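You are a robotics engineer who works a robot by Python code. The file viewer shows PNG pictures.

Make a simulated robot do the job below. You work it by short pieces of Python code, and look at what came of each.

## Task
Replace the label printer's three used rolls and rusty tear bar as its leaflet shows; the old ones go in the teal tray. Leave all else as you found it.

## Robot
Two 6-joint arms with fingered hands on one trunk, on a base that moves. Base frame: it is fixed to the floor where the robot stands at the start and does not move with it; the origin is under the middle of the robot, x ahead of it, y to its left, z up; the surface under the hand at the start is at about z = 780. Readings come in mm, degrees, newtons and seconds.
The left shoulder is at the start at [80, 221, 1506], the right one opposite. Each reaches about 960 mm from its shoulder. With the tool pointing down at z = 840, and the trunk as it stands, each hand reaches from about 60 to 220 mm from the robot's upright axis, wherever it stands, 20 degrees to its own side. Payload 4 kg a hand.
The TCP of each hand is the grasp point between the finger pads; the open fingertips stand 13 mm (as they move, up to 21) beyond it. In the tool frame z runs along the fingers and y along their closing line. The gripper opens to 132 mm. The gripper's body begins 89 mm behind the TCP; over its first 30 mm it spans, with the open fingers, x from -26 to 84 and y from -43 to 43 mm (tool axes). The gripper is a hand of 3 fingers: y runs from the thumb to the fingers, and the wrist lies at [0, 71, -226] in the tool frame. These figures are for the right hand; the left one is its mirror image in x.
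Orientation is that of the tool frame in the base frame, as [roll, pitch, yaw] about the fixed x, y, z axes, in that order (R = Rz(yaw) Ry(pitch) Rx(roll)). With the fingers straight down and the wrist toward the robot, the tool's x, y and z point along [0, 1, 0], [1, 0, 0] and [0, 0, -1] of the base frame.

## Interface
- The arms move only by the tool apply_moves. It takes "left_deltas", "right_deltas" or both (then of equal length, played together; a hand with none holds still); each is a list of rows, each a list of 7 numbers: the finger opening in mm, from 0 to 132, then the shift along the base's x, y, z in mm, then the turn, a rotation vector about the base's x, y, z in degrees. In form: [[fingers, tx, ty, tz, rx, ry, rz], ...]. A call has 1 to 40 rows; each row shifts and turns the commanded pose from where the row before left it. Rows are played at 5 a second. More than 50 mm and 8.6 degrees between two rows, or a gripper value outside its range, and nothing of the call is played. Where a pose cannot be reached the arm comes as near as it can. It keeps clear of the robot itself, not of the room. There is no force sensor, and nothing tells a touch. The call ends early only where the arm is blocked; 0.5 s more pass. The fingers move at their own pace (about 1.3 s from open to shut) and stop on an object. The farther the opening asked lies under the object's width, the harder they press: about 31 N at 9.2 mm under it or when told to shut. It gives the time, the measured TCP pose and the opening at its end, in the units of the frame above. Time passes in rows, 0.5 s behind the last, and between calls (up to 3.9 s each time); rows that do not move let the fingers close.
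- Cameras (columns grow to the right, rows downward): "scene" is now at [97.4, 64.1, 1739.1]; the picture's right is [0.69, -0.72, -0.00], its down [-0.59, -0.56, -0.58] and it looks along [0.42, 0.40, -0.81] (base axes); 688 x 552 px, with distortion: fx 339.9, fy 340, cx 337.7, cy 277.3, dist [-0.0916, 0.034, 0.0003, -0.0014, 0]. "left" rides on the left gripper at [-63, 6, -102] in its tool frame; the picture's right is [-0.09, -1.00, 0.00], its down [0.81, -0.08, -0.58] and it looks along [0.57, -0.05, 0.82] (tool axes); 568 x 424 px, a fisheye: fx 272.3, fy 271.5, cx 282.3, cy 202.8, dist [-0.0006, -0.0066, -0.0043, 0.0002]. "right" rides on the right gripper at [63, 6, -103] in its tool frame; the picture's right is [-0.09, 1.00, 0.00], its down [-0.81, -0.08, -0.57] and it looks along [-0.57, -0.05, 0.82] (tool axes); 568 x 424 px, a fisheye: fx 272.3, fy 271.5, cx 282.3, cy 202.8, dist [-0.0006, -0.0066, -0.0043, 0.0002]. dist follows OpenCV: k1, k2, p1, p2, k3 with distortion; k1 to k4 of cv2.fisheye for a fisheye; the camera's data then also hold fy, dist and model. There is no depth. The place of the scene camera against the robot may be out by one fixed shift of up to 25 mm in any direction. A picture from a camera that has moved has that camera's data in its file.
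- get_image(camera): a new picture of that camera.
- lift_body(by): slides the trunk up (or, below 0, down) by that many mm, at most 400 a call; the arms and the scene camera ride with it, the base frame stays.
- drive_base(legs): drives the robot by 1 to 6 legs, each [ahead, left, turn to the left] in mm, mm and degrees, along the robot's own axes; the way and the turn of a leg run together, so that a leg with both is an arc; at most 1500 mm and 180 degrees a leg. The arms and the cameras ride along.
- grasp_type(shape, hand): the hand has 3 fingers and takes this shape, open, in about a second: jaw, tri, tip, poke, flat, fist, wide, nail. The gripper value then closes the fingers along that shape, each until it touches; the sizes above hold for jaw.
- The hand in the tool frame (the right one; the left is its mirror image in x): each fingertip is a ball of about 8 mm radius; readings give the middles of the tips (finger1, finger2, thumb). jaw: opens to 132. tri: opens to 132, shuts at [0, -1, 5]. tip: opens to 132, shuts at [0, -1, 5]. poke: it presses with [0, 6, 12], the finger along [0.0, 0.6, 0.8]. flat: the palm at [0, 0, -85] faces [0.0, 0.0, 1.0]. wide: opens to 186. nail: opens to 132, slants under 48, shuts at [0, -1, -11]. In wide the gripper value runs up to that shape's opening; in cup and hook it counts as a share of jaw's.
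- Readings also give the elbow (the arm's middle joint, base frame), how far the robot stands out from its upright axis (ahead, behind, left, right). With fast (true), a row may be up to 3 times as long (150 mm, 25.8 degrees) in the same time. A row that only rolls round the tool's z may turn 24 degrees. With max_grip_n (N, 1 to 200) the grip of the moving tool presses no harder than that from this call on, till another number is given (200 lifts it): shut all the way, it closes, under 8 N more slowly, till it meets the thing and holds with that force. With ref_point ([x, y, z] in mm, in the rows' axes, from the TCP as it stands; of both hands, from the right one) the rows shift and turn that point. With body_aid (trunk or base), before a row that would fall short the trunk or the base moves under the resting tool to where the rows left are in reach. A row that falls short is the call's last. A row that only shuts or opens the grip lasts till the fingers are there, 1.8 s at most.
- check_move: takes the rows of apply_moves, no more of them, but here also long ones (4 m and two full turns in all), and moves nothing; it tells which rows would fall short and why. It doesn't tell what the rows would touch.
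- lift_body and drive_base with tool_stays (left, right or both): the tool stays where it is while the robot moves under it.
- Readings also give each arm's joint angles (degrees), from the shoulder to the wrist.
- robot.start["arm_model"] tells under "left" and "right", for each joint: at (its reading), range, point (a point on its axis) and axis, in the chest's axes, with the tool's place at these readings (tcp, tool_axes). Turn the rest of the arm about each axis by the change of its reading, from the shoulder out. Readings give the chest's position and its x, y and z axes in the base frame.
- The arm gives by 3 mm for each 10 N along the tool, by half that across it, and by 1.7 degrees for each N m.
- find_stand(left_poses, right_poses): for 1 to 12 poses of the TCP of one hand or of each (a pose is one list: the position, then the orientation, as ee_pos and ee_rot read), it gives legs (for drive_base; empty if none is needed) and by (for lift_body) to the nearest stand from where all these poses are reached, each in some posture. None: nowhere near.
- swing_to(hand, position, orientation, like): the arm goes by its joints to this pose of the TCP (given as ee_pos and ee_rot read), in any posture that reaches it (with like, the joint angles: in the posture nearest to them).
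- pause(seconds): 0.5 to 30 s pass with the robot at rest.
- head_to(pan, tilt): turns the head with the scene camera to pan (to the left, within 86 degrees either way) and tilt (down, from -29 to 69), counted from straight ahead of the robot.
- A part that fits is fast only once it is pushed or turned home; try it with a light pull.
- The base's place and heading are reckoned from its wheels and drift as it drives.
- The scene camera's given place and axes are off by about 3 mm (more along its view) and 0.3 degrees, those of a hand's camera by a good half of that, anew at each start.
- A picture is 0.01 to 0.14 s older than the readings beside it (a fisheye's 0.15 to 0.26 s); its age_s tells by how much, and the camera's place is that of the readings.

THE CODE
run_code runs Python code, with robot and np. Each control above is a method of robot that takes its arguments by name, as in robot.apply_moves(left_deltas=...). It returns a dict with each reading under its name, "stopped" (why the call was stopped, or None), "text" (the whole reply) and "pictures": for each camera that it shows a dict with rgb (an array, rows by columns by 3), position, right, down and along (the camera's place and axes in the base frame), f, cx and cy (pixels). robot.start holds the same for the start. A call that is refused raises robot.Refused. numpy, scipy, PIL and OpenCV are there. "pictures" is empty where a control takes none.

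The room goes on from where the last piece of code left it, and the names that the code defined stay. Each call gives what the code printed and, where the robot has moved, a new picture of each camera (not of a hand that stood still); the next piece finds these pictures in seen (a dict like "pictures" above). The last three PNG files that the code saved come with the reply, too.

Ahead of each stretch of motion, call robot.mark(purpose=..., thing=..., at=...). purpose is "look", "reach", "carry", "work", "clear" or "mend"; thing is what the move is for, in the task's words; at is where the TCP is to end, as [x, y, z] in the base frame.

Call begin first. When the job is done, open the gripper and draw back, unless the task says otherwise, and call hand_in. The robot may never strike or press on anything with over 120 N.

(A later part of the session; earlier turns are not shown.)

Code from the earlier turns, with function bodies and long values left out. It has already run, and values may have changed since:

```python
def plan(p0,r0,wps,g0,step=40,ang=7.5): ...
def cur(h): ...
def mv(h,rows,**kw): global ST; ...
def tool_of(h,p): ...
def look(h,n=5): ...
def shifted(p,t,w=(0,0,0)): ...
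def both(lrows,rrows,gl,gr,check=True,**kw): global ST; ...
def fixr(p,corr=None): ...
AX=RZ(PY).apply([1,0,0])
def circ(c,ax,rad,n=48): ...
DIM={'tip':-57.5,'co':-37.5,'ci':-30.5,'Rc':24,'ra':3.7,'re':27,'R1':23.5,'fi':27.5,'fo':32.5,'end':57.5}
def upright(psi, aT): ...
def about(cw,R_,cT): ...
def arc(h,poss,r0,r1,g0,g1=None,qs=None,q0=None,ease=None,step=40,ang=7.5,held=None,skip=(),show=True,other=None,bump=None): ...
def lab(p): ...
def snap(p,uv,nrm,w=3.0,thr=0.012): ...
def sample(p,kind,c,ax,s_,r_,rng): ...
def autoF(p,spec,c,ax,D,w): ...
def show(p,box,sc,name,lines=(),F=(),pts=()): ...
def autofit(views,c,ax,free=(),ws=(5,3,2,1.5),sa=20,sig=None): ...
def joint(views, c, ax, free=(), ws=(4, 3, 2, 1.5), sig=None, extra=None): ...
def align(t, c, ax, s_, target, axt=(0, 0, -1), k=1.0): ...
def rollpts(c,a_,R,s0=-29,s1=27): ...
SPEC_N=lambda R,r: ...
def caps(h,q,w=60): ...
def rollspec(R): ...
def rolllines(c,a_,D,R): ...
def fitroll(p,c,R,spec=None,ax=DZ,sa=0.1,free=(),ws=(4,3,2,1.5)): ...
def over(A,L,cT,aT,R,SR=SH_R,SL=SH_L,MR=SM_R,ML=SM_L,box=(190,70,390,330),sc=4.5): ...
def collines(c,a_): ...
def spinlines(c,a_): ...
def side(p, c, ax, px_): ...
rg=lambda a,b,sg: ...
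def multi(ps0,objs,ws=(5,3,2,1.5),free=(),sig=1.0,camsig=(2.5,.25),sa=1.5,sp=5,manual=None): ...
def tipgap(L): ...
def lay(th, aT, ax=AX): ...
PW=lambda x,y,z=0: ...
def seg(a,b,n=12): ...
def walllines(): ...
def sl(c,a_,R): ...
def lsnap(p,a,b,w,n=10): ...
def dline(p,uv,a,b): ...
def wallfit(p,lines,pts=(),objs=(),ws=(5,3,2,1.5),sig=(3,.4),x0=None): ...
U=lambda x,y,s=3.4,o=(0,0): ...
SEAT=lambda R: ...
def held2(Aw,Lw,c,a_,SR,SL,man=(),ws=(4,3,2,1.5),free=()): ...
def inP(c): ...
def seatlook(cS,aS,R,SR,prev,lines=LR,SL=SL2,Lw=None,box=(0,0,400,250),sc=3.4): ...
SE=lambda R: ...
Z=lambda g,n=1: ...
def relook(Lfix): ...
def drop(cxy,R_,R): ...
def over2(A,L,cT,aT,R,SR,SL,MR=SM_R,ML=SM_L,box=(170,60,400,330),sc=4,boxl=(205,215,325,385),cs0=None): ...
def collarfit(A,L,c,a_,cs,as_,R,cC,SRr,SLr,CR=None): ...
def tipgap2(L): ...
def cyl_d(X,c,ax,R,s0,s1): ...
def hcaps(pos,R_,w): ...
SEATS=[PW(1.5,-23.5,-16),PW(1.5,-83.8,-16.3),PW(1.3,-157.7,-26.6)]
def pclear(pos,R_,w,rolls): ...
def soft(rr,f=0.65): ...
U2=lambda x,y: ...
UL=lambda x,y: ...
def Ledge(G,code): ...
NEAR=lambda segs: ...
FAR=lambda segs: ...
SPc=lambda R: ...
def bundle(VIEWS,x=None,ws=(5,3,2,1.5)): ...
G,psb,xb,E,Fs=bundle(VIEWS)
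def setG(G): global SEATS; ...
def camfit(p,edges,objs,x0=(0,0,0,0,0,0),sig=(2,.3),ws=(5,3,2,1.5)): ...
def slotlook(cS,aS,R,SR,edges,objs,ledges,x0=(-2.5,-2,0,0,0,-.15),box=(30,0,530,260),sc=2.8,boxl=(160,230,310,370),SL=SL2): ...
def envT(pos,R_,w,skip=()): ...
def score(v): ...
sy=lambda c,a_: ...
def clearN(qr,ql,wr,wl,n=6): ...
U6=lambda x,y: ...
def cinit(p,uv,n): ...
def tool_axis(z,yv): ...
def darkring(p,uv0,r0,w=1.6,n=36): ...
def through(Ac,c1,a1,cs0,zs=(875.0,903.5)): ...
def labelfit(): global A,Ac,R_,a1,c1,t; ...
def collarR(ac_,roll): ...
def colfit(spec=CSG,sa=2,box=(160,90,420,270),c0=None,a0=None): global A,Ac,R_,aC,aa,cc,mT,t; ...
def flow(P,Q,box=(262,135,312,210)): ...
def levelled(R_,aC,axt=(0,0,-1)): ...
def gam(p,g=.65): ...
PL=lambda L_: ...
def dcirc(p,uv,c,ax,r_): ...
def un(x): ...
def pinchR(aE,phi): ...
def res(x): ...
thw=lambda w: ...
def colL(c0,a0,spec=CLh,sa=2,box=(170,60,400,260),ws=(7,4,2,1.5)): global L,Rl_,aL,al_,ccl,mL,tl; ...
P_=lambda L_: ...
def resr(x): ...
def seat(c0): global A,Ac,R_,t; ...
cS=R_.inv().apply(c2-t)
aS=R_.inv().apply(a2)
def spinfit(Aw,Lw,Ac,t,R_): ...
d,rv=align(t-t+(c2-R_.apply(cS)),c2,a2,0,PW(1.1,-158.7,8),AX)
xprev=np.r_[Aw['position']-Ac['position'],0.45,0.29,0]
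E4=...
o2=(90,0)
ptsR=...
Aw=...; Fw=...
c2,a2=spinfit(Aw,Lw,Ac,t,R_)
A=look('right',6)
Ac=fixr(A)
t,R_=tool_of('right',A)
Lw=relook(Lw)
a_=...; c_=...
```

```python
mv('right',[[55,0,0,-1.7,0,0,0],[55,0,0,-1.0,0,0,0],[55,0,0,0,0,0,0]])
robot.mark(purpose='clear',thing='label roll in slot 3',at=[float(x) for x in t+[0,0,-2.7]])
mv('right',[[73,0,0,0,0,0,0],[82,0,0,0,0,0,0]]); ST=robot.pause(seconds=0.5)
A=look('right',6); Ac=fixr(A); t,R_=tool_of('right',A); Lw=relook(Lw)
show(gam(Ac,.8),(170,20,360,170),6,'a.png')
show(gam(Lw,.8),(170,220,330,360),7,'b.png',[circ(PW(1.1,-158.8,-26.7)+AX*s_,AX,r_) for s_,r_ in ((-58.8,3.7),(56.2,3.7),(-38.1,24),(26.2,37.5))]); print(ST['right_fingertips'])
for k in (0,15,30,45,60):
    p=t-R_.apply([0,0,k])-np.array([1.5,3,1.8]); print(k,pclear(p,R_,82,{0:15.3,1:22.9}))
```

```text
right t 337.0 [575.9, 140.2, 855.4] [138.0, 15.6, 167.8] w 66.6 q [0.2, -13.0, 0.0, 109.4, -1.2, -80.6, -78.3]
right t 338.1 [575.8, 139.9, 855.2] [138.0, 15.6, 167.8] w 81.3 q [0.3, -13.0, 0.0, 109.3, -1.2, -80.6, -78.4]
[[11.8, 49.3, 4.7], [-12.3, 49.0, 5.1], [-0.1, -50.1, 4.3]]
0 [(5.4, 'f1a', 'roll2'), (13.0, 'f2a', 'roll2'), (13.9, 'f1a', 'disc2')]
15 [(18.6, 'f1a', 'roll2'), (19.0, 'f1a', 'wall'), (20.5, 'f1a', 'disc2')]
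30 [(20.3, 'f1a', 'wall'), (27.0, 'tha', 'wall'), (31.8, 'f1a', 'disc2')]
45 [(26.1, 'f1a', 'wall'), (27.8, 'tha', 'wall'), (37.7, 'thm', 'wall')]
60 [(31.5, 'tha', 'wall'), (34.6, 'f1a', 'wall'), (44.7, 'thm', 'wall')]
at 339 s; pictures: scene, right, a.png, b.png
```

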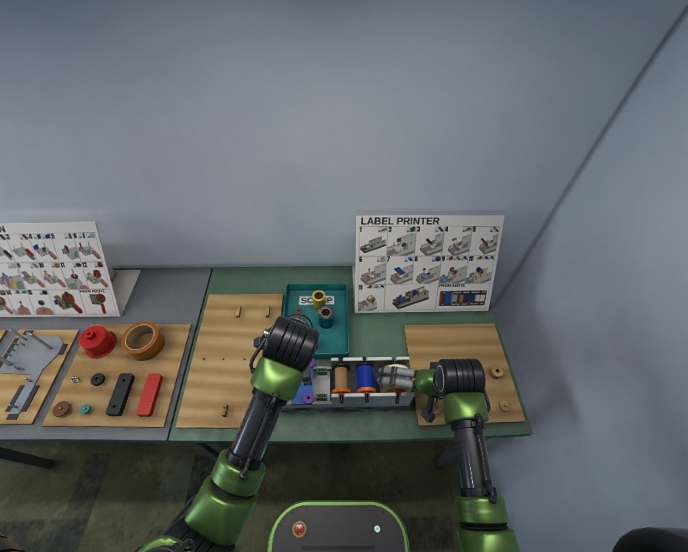

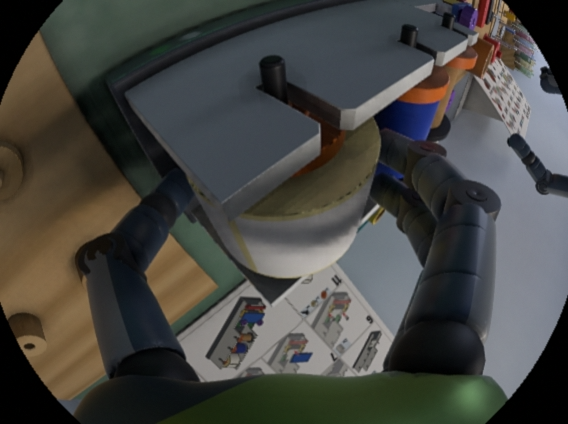

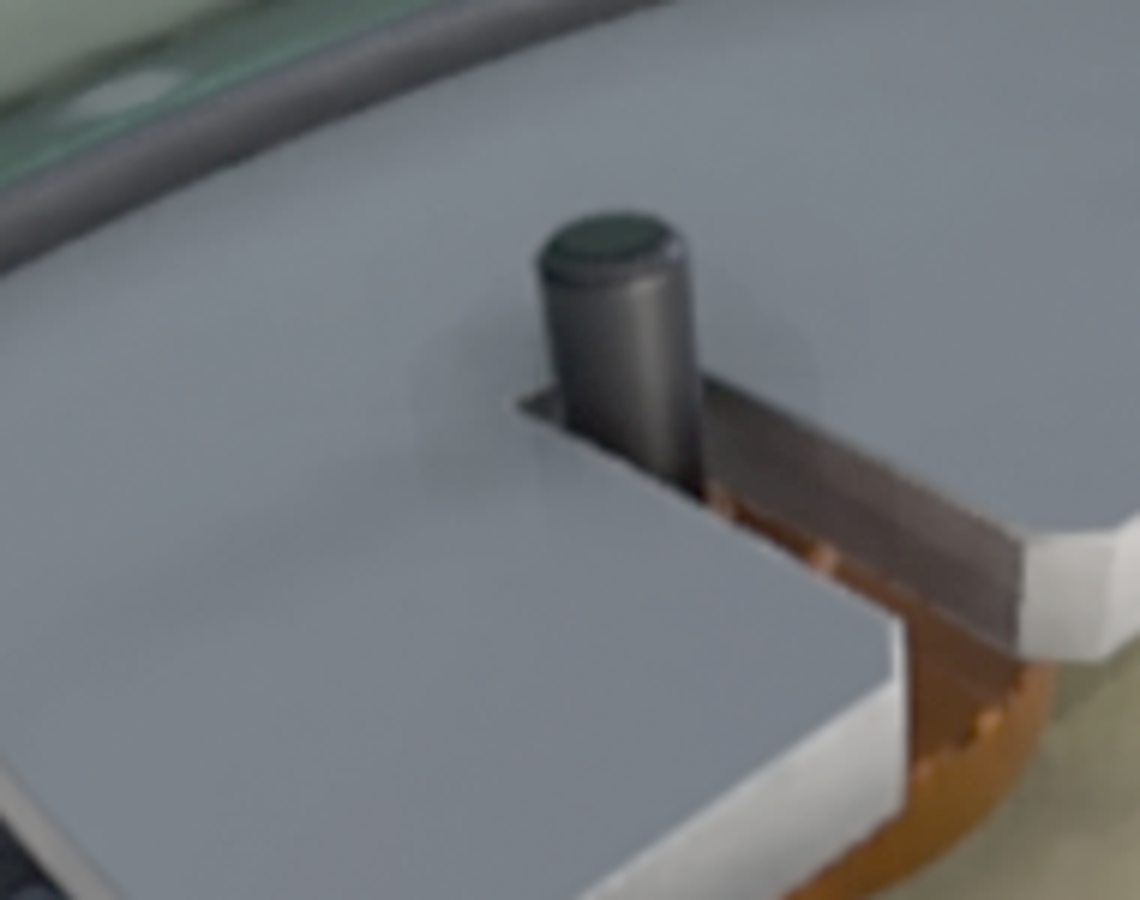

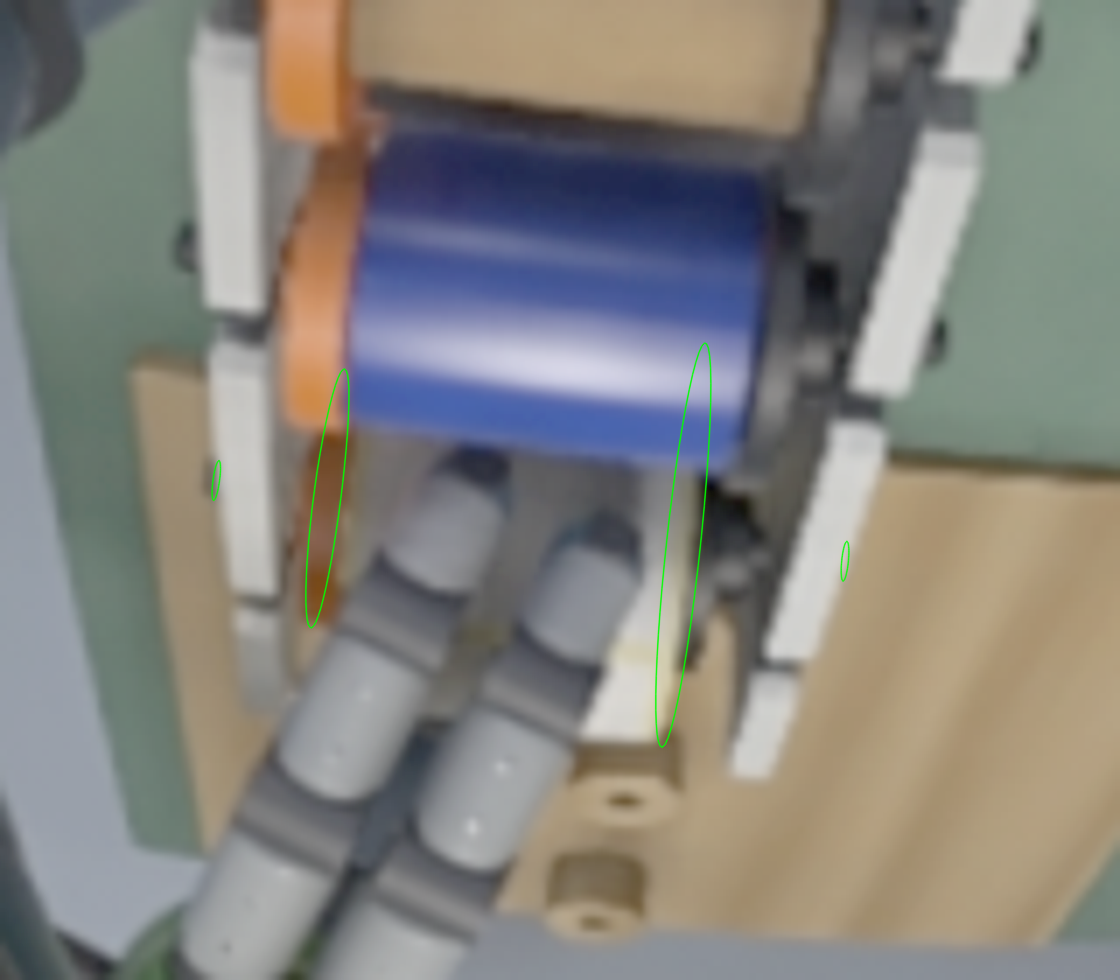

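```python
t,R_=cur('right'); tl,Rl_=cur('left')
t1=t-R_.apply([0,0,55]); tE=np.array([545,30,985.])
rr=plan(t,R_,[(t-R_.apply([0,0,8]),R_,82,10),(t-R_.apply([0,0,25]),R_,84,20),(t1,R_,88,32),(tE,R_,100,36)],82)
ll=Z(64,2)+plan(tl,Rl_,[([555,440,1000],Rl_,90,26)],64)
robot.mark(purpose='clear',thing='label printer',at=[float(x) for x in tE])
both(soft(ll),soft(rr),90,100); ST=robot.pause(seconds=1.0)
A=look('right',6); L=look('left',6); S=look('scene',6)
show(S,(255,200,530,445),4.2,'s.png'); show(gam(L,.85),(110,0,540,390),2.6,'b.png'); show(gam(A,.85),(60,0,540,330),2.4,'a.png');
```

```text
left t 341.6 [555.5, 439.1, 999.2] [180.0, 0.1, -85.2] w 90.2 q [-13.3, -7.5, 0.0, 132.3, -11.7, -86.4, -165.0]
right t 341.6 [544.9, 30.8, 984.9] [138.0, 15.6, 167.8] w 100.5 q [22.7, -10.2, 0.0, 129.0, 5.0, -103.7, -99.0]
at 343 s; pictures: scene, right, left, s.png, b.png, a.png
```

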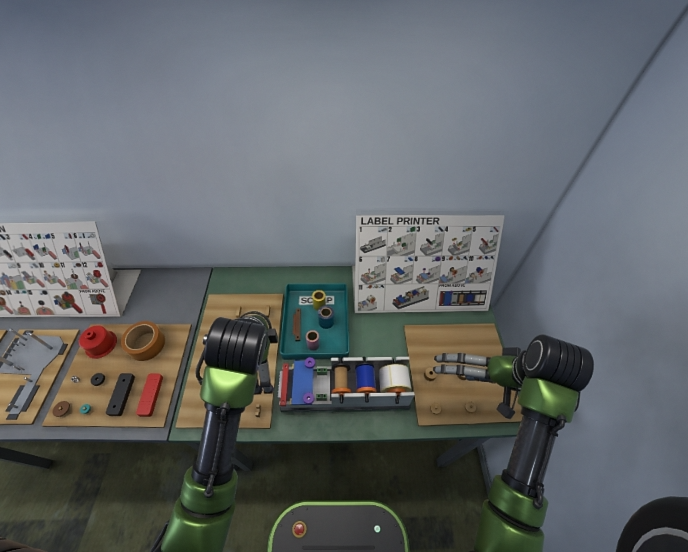

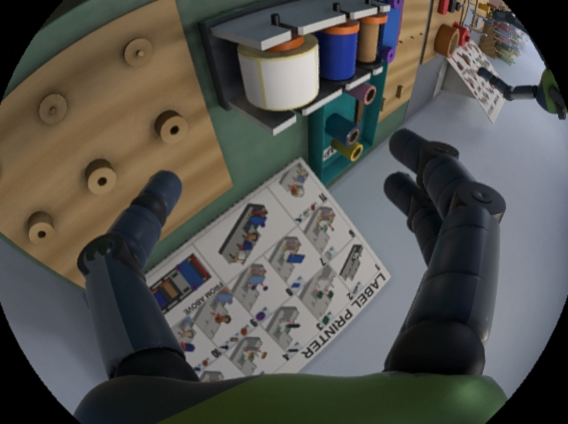

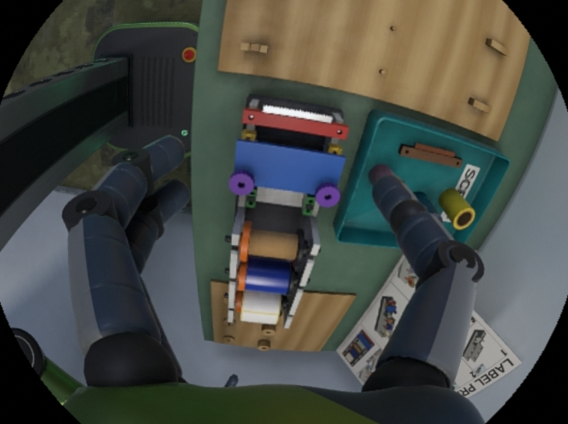

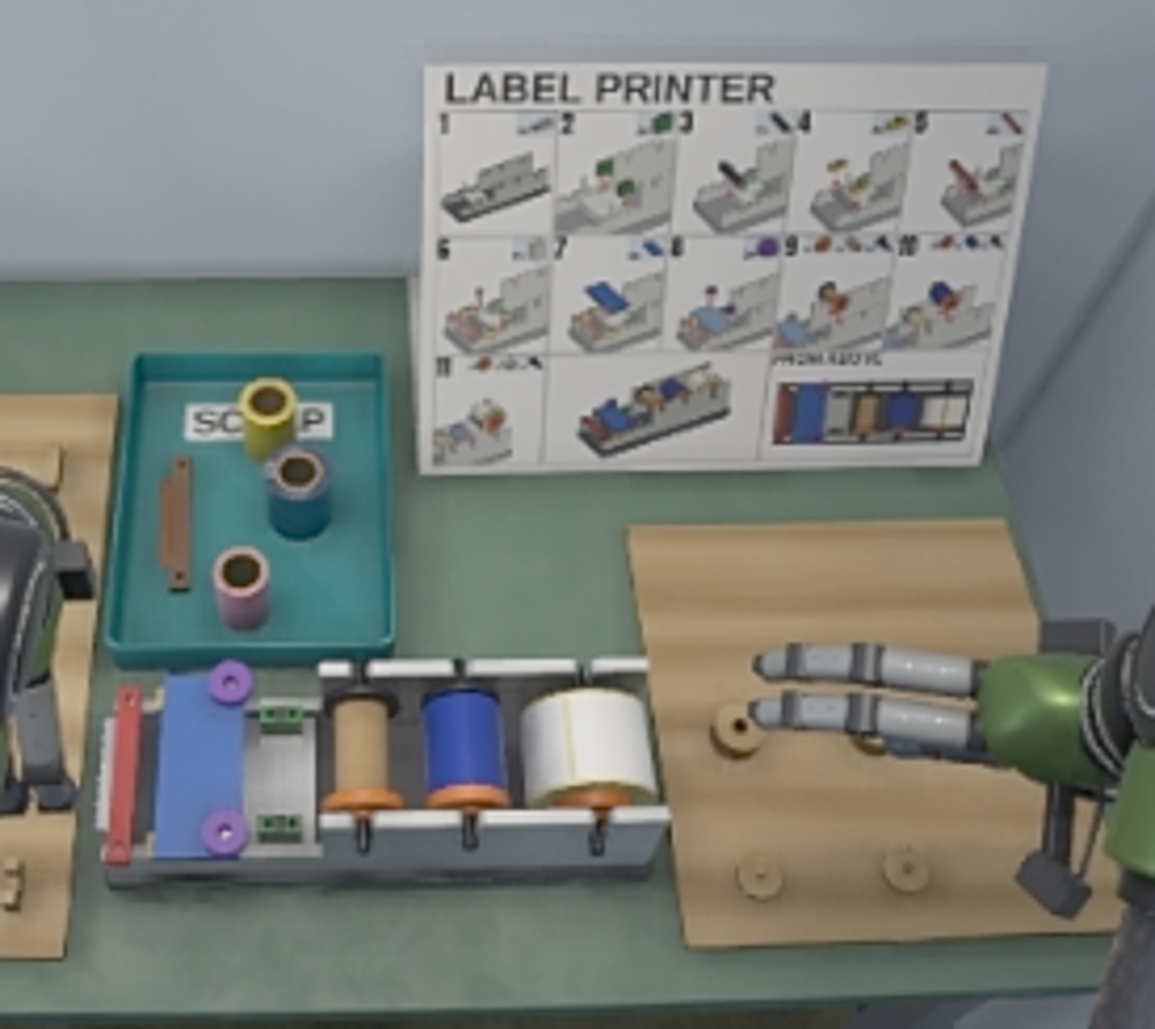

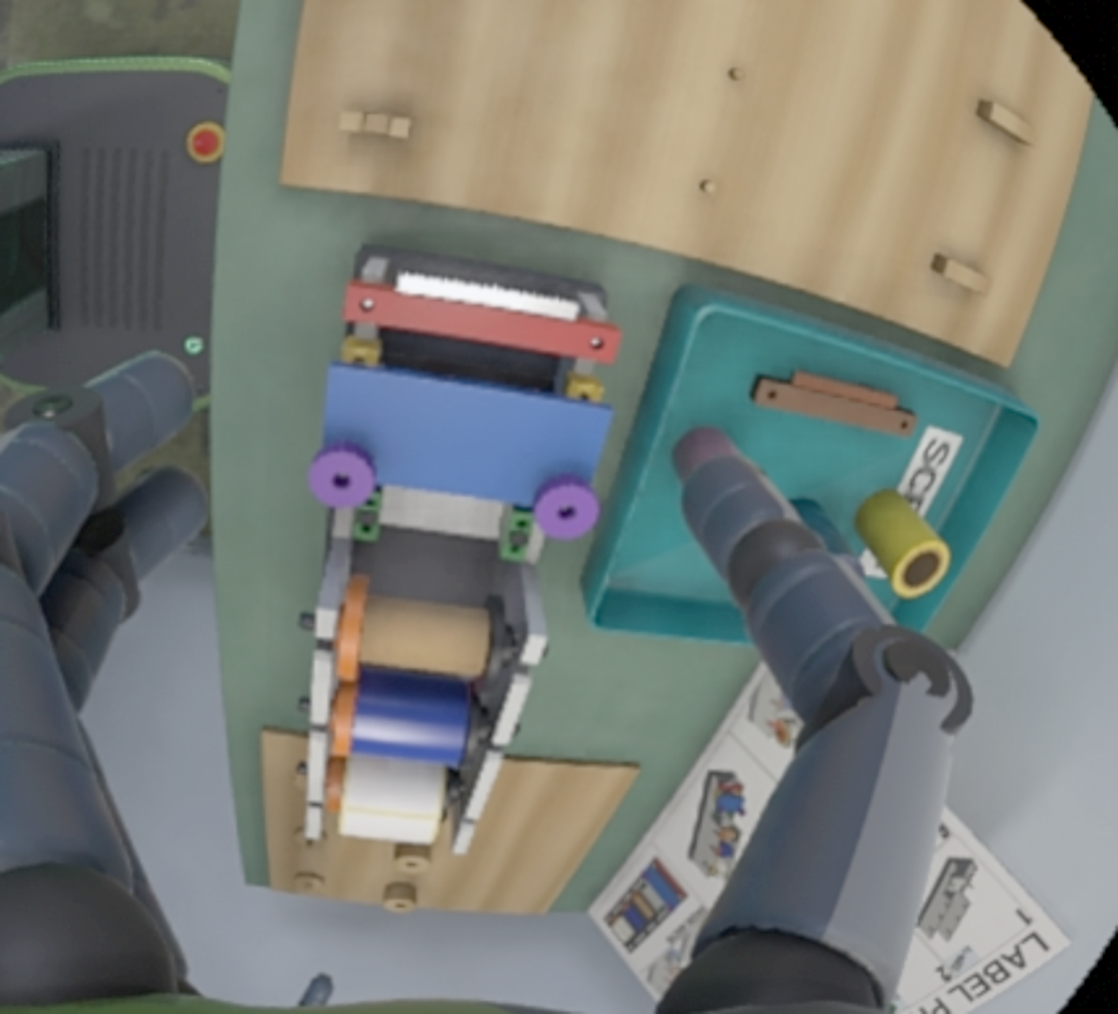

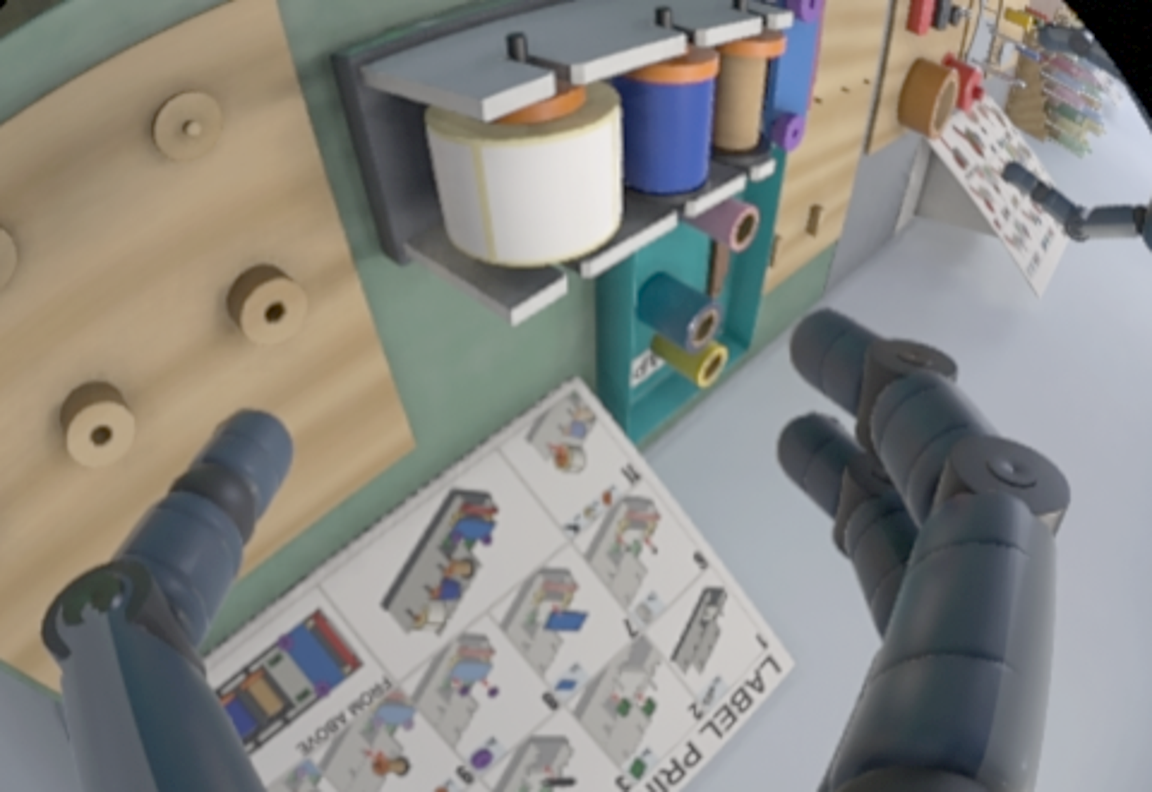

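```python
Ac=fixr(A)
E5=[('t','no',-35,-74),('t','no',-94,-148),('t','no',-168,-195),('t','ni',-35,-74),('t','ni',-94,-148),('t','ni',-168,-195),('t','fo',-94,-148),('t','fi',-94,-148),('t','fo',-168,-195),('t','fi',-168,-195),('x','n',-198),('x','f',-198),('x','n',0)]
Aw,Fw=wallfit(shifted(Ac,[-1,-3,-1.5],[0,0,0]),[Ledge(G,e) for e in E5],ws=(4,3,2,1.3),sig=(2.5,.3))
Ls=[]
for k,R in enumerate((15.3,22.9,37.5)):
    c=SEATS[k]; Ls+=[circ(c+AX*s_,AX,r_) for s_,r_ in ((-58.8,3.7),(-38.1,24),(26.2,R))]
show(gam(Aw,.8),(210,0,410,145),6,'a.png',Ls)
DIM['Rn']=37.5
c3,a3,D,F=autofit([(Aw,[('c','tip','ra',[(100,260)]),('s',0,'ra',[(1,-56,-52),(-1,-56,-52)]),('c','bot','Rn',[(-70,70)]),('s',0,'Rn',[(1,-20,20),(-1,-20,20)])])],SEATS[2],AX,sa=2,ws=(3,2,1.3)); print(inP(c3),np.degrees(a3[1:])-[.6,0])
show(gam(L,.85),(225,85,365,175),8,'b.png'); show(S,(270,345,425,420),8,'s.png');
```

```text
cam [-2.66 -0.93  0.04  0.14 -0.3  -0.22] sd [0.38 0.29 0.76 0.1  0.12 0.07] lines [0.22, 0.15, 0.13, -0.16, -0.3, -0.15, -0.21, 0.32, -0.23, 0.3, -0.03, 0.03, -0.01] pts []
rms px 0.17195679616969609 sd [0.44 0.33 0.39 0.91 0.44] {}
[  -4.34 -161.33  -23.81] [ 0.93 -1.43]
at 343 s; pictures: a.png, b.png, s.png
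```

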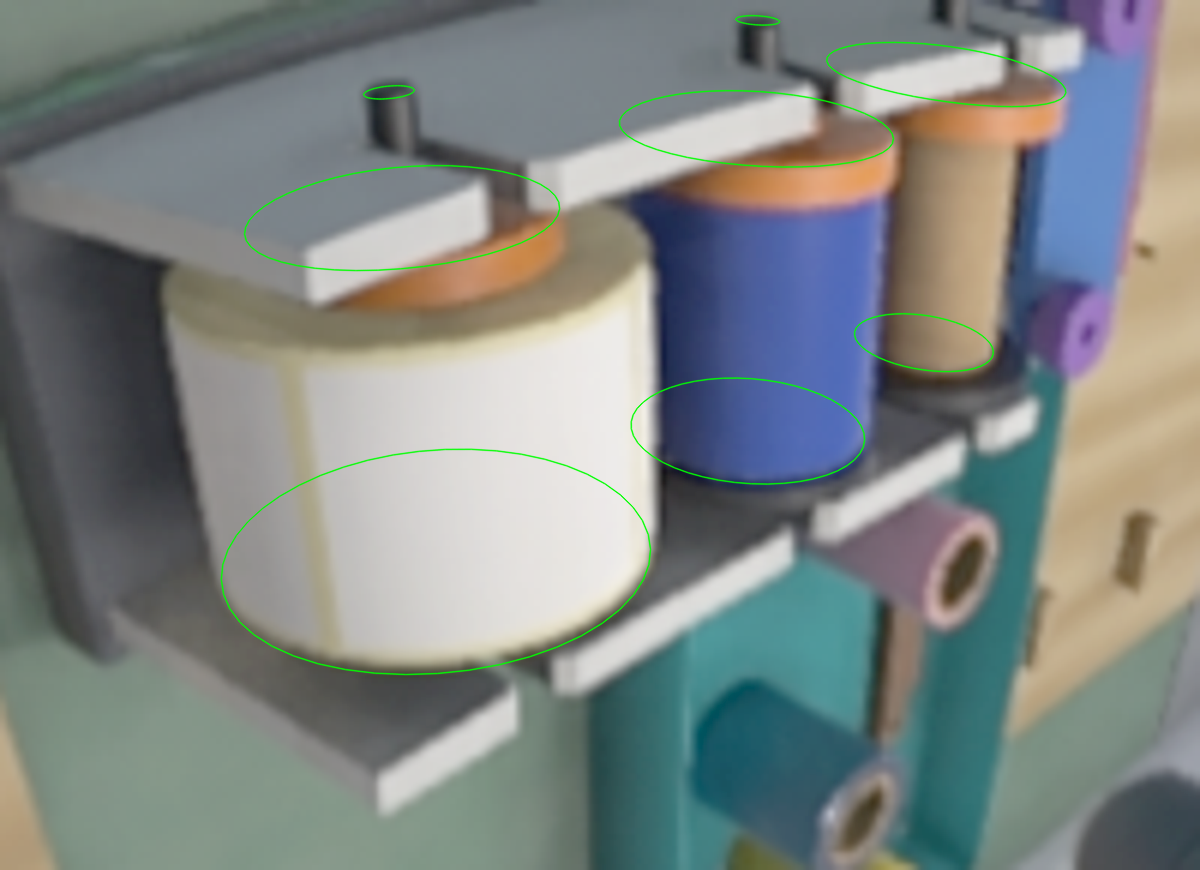

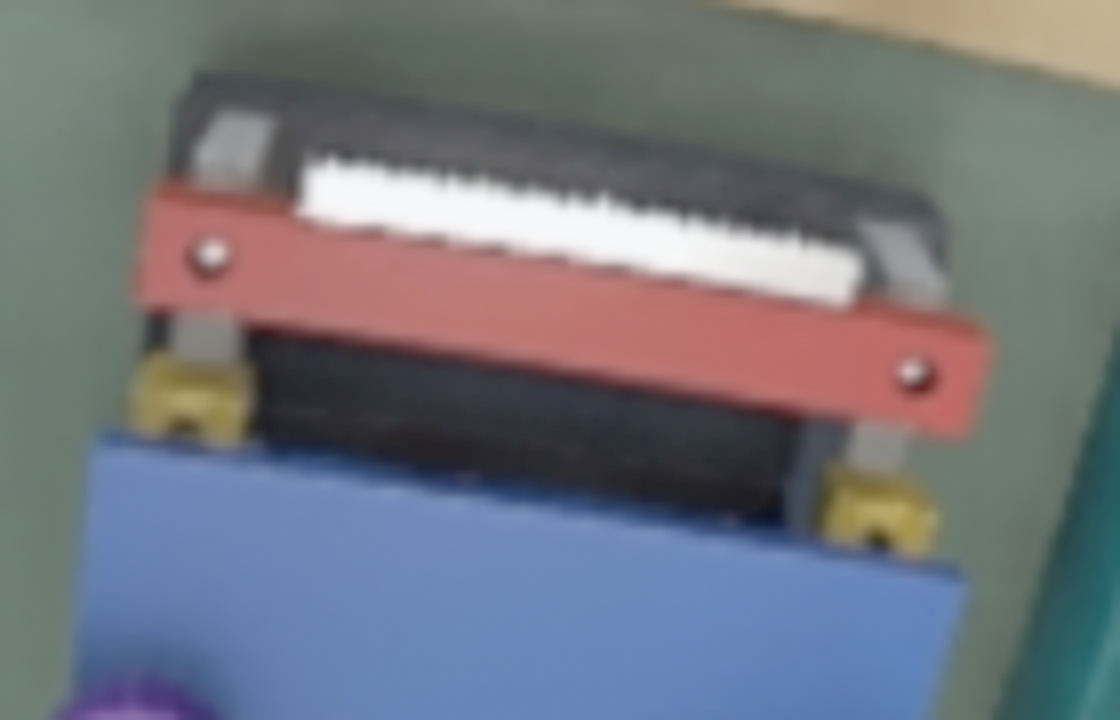

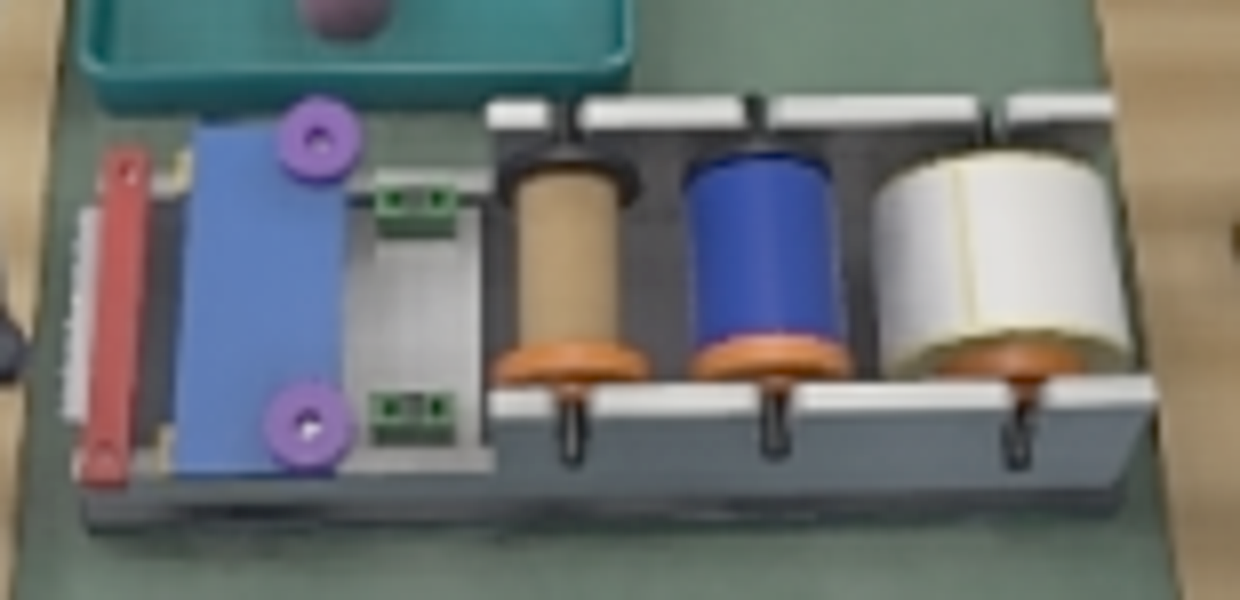

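Request:
hand_in()

```text
Handed in.
```

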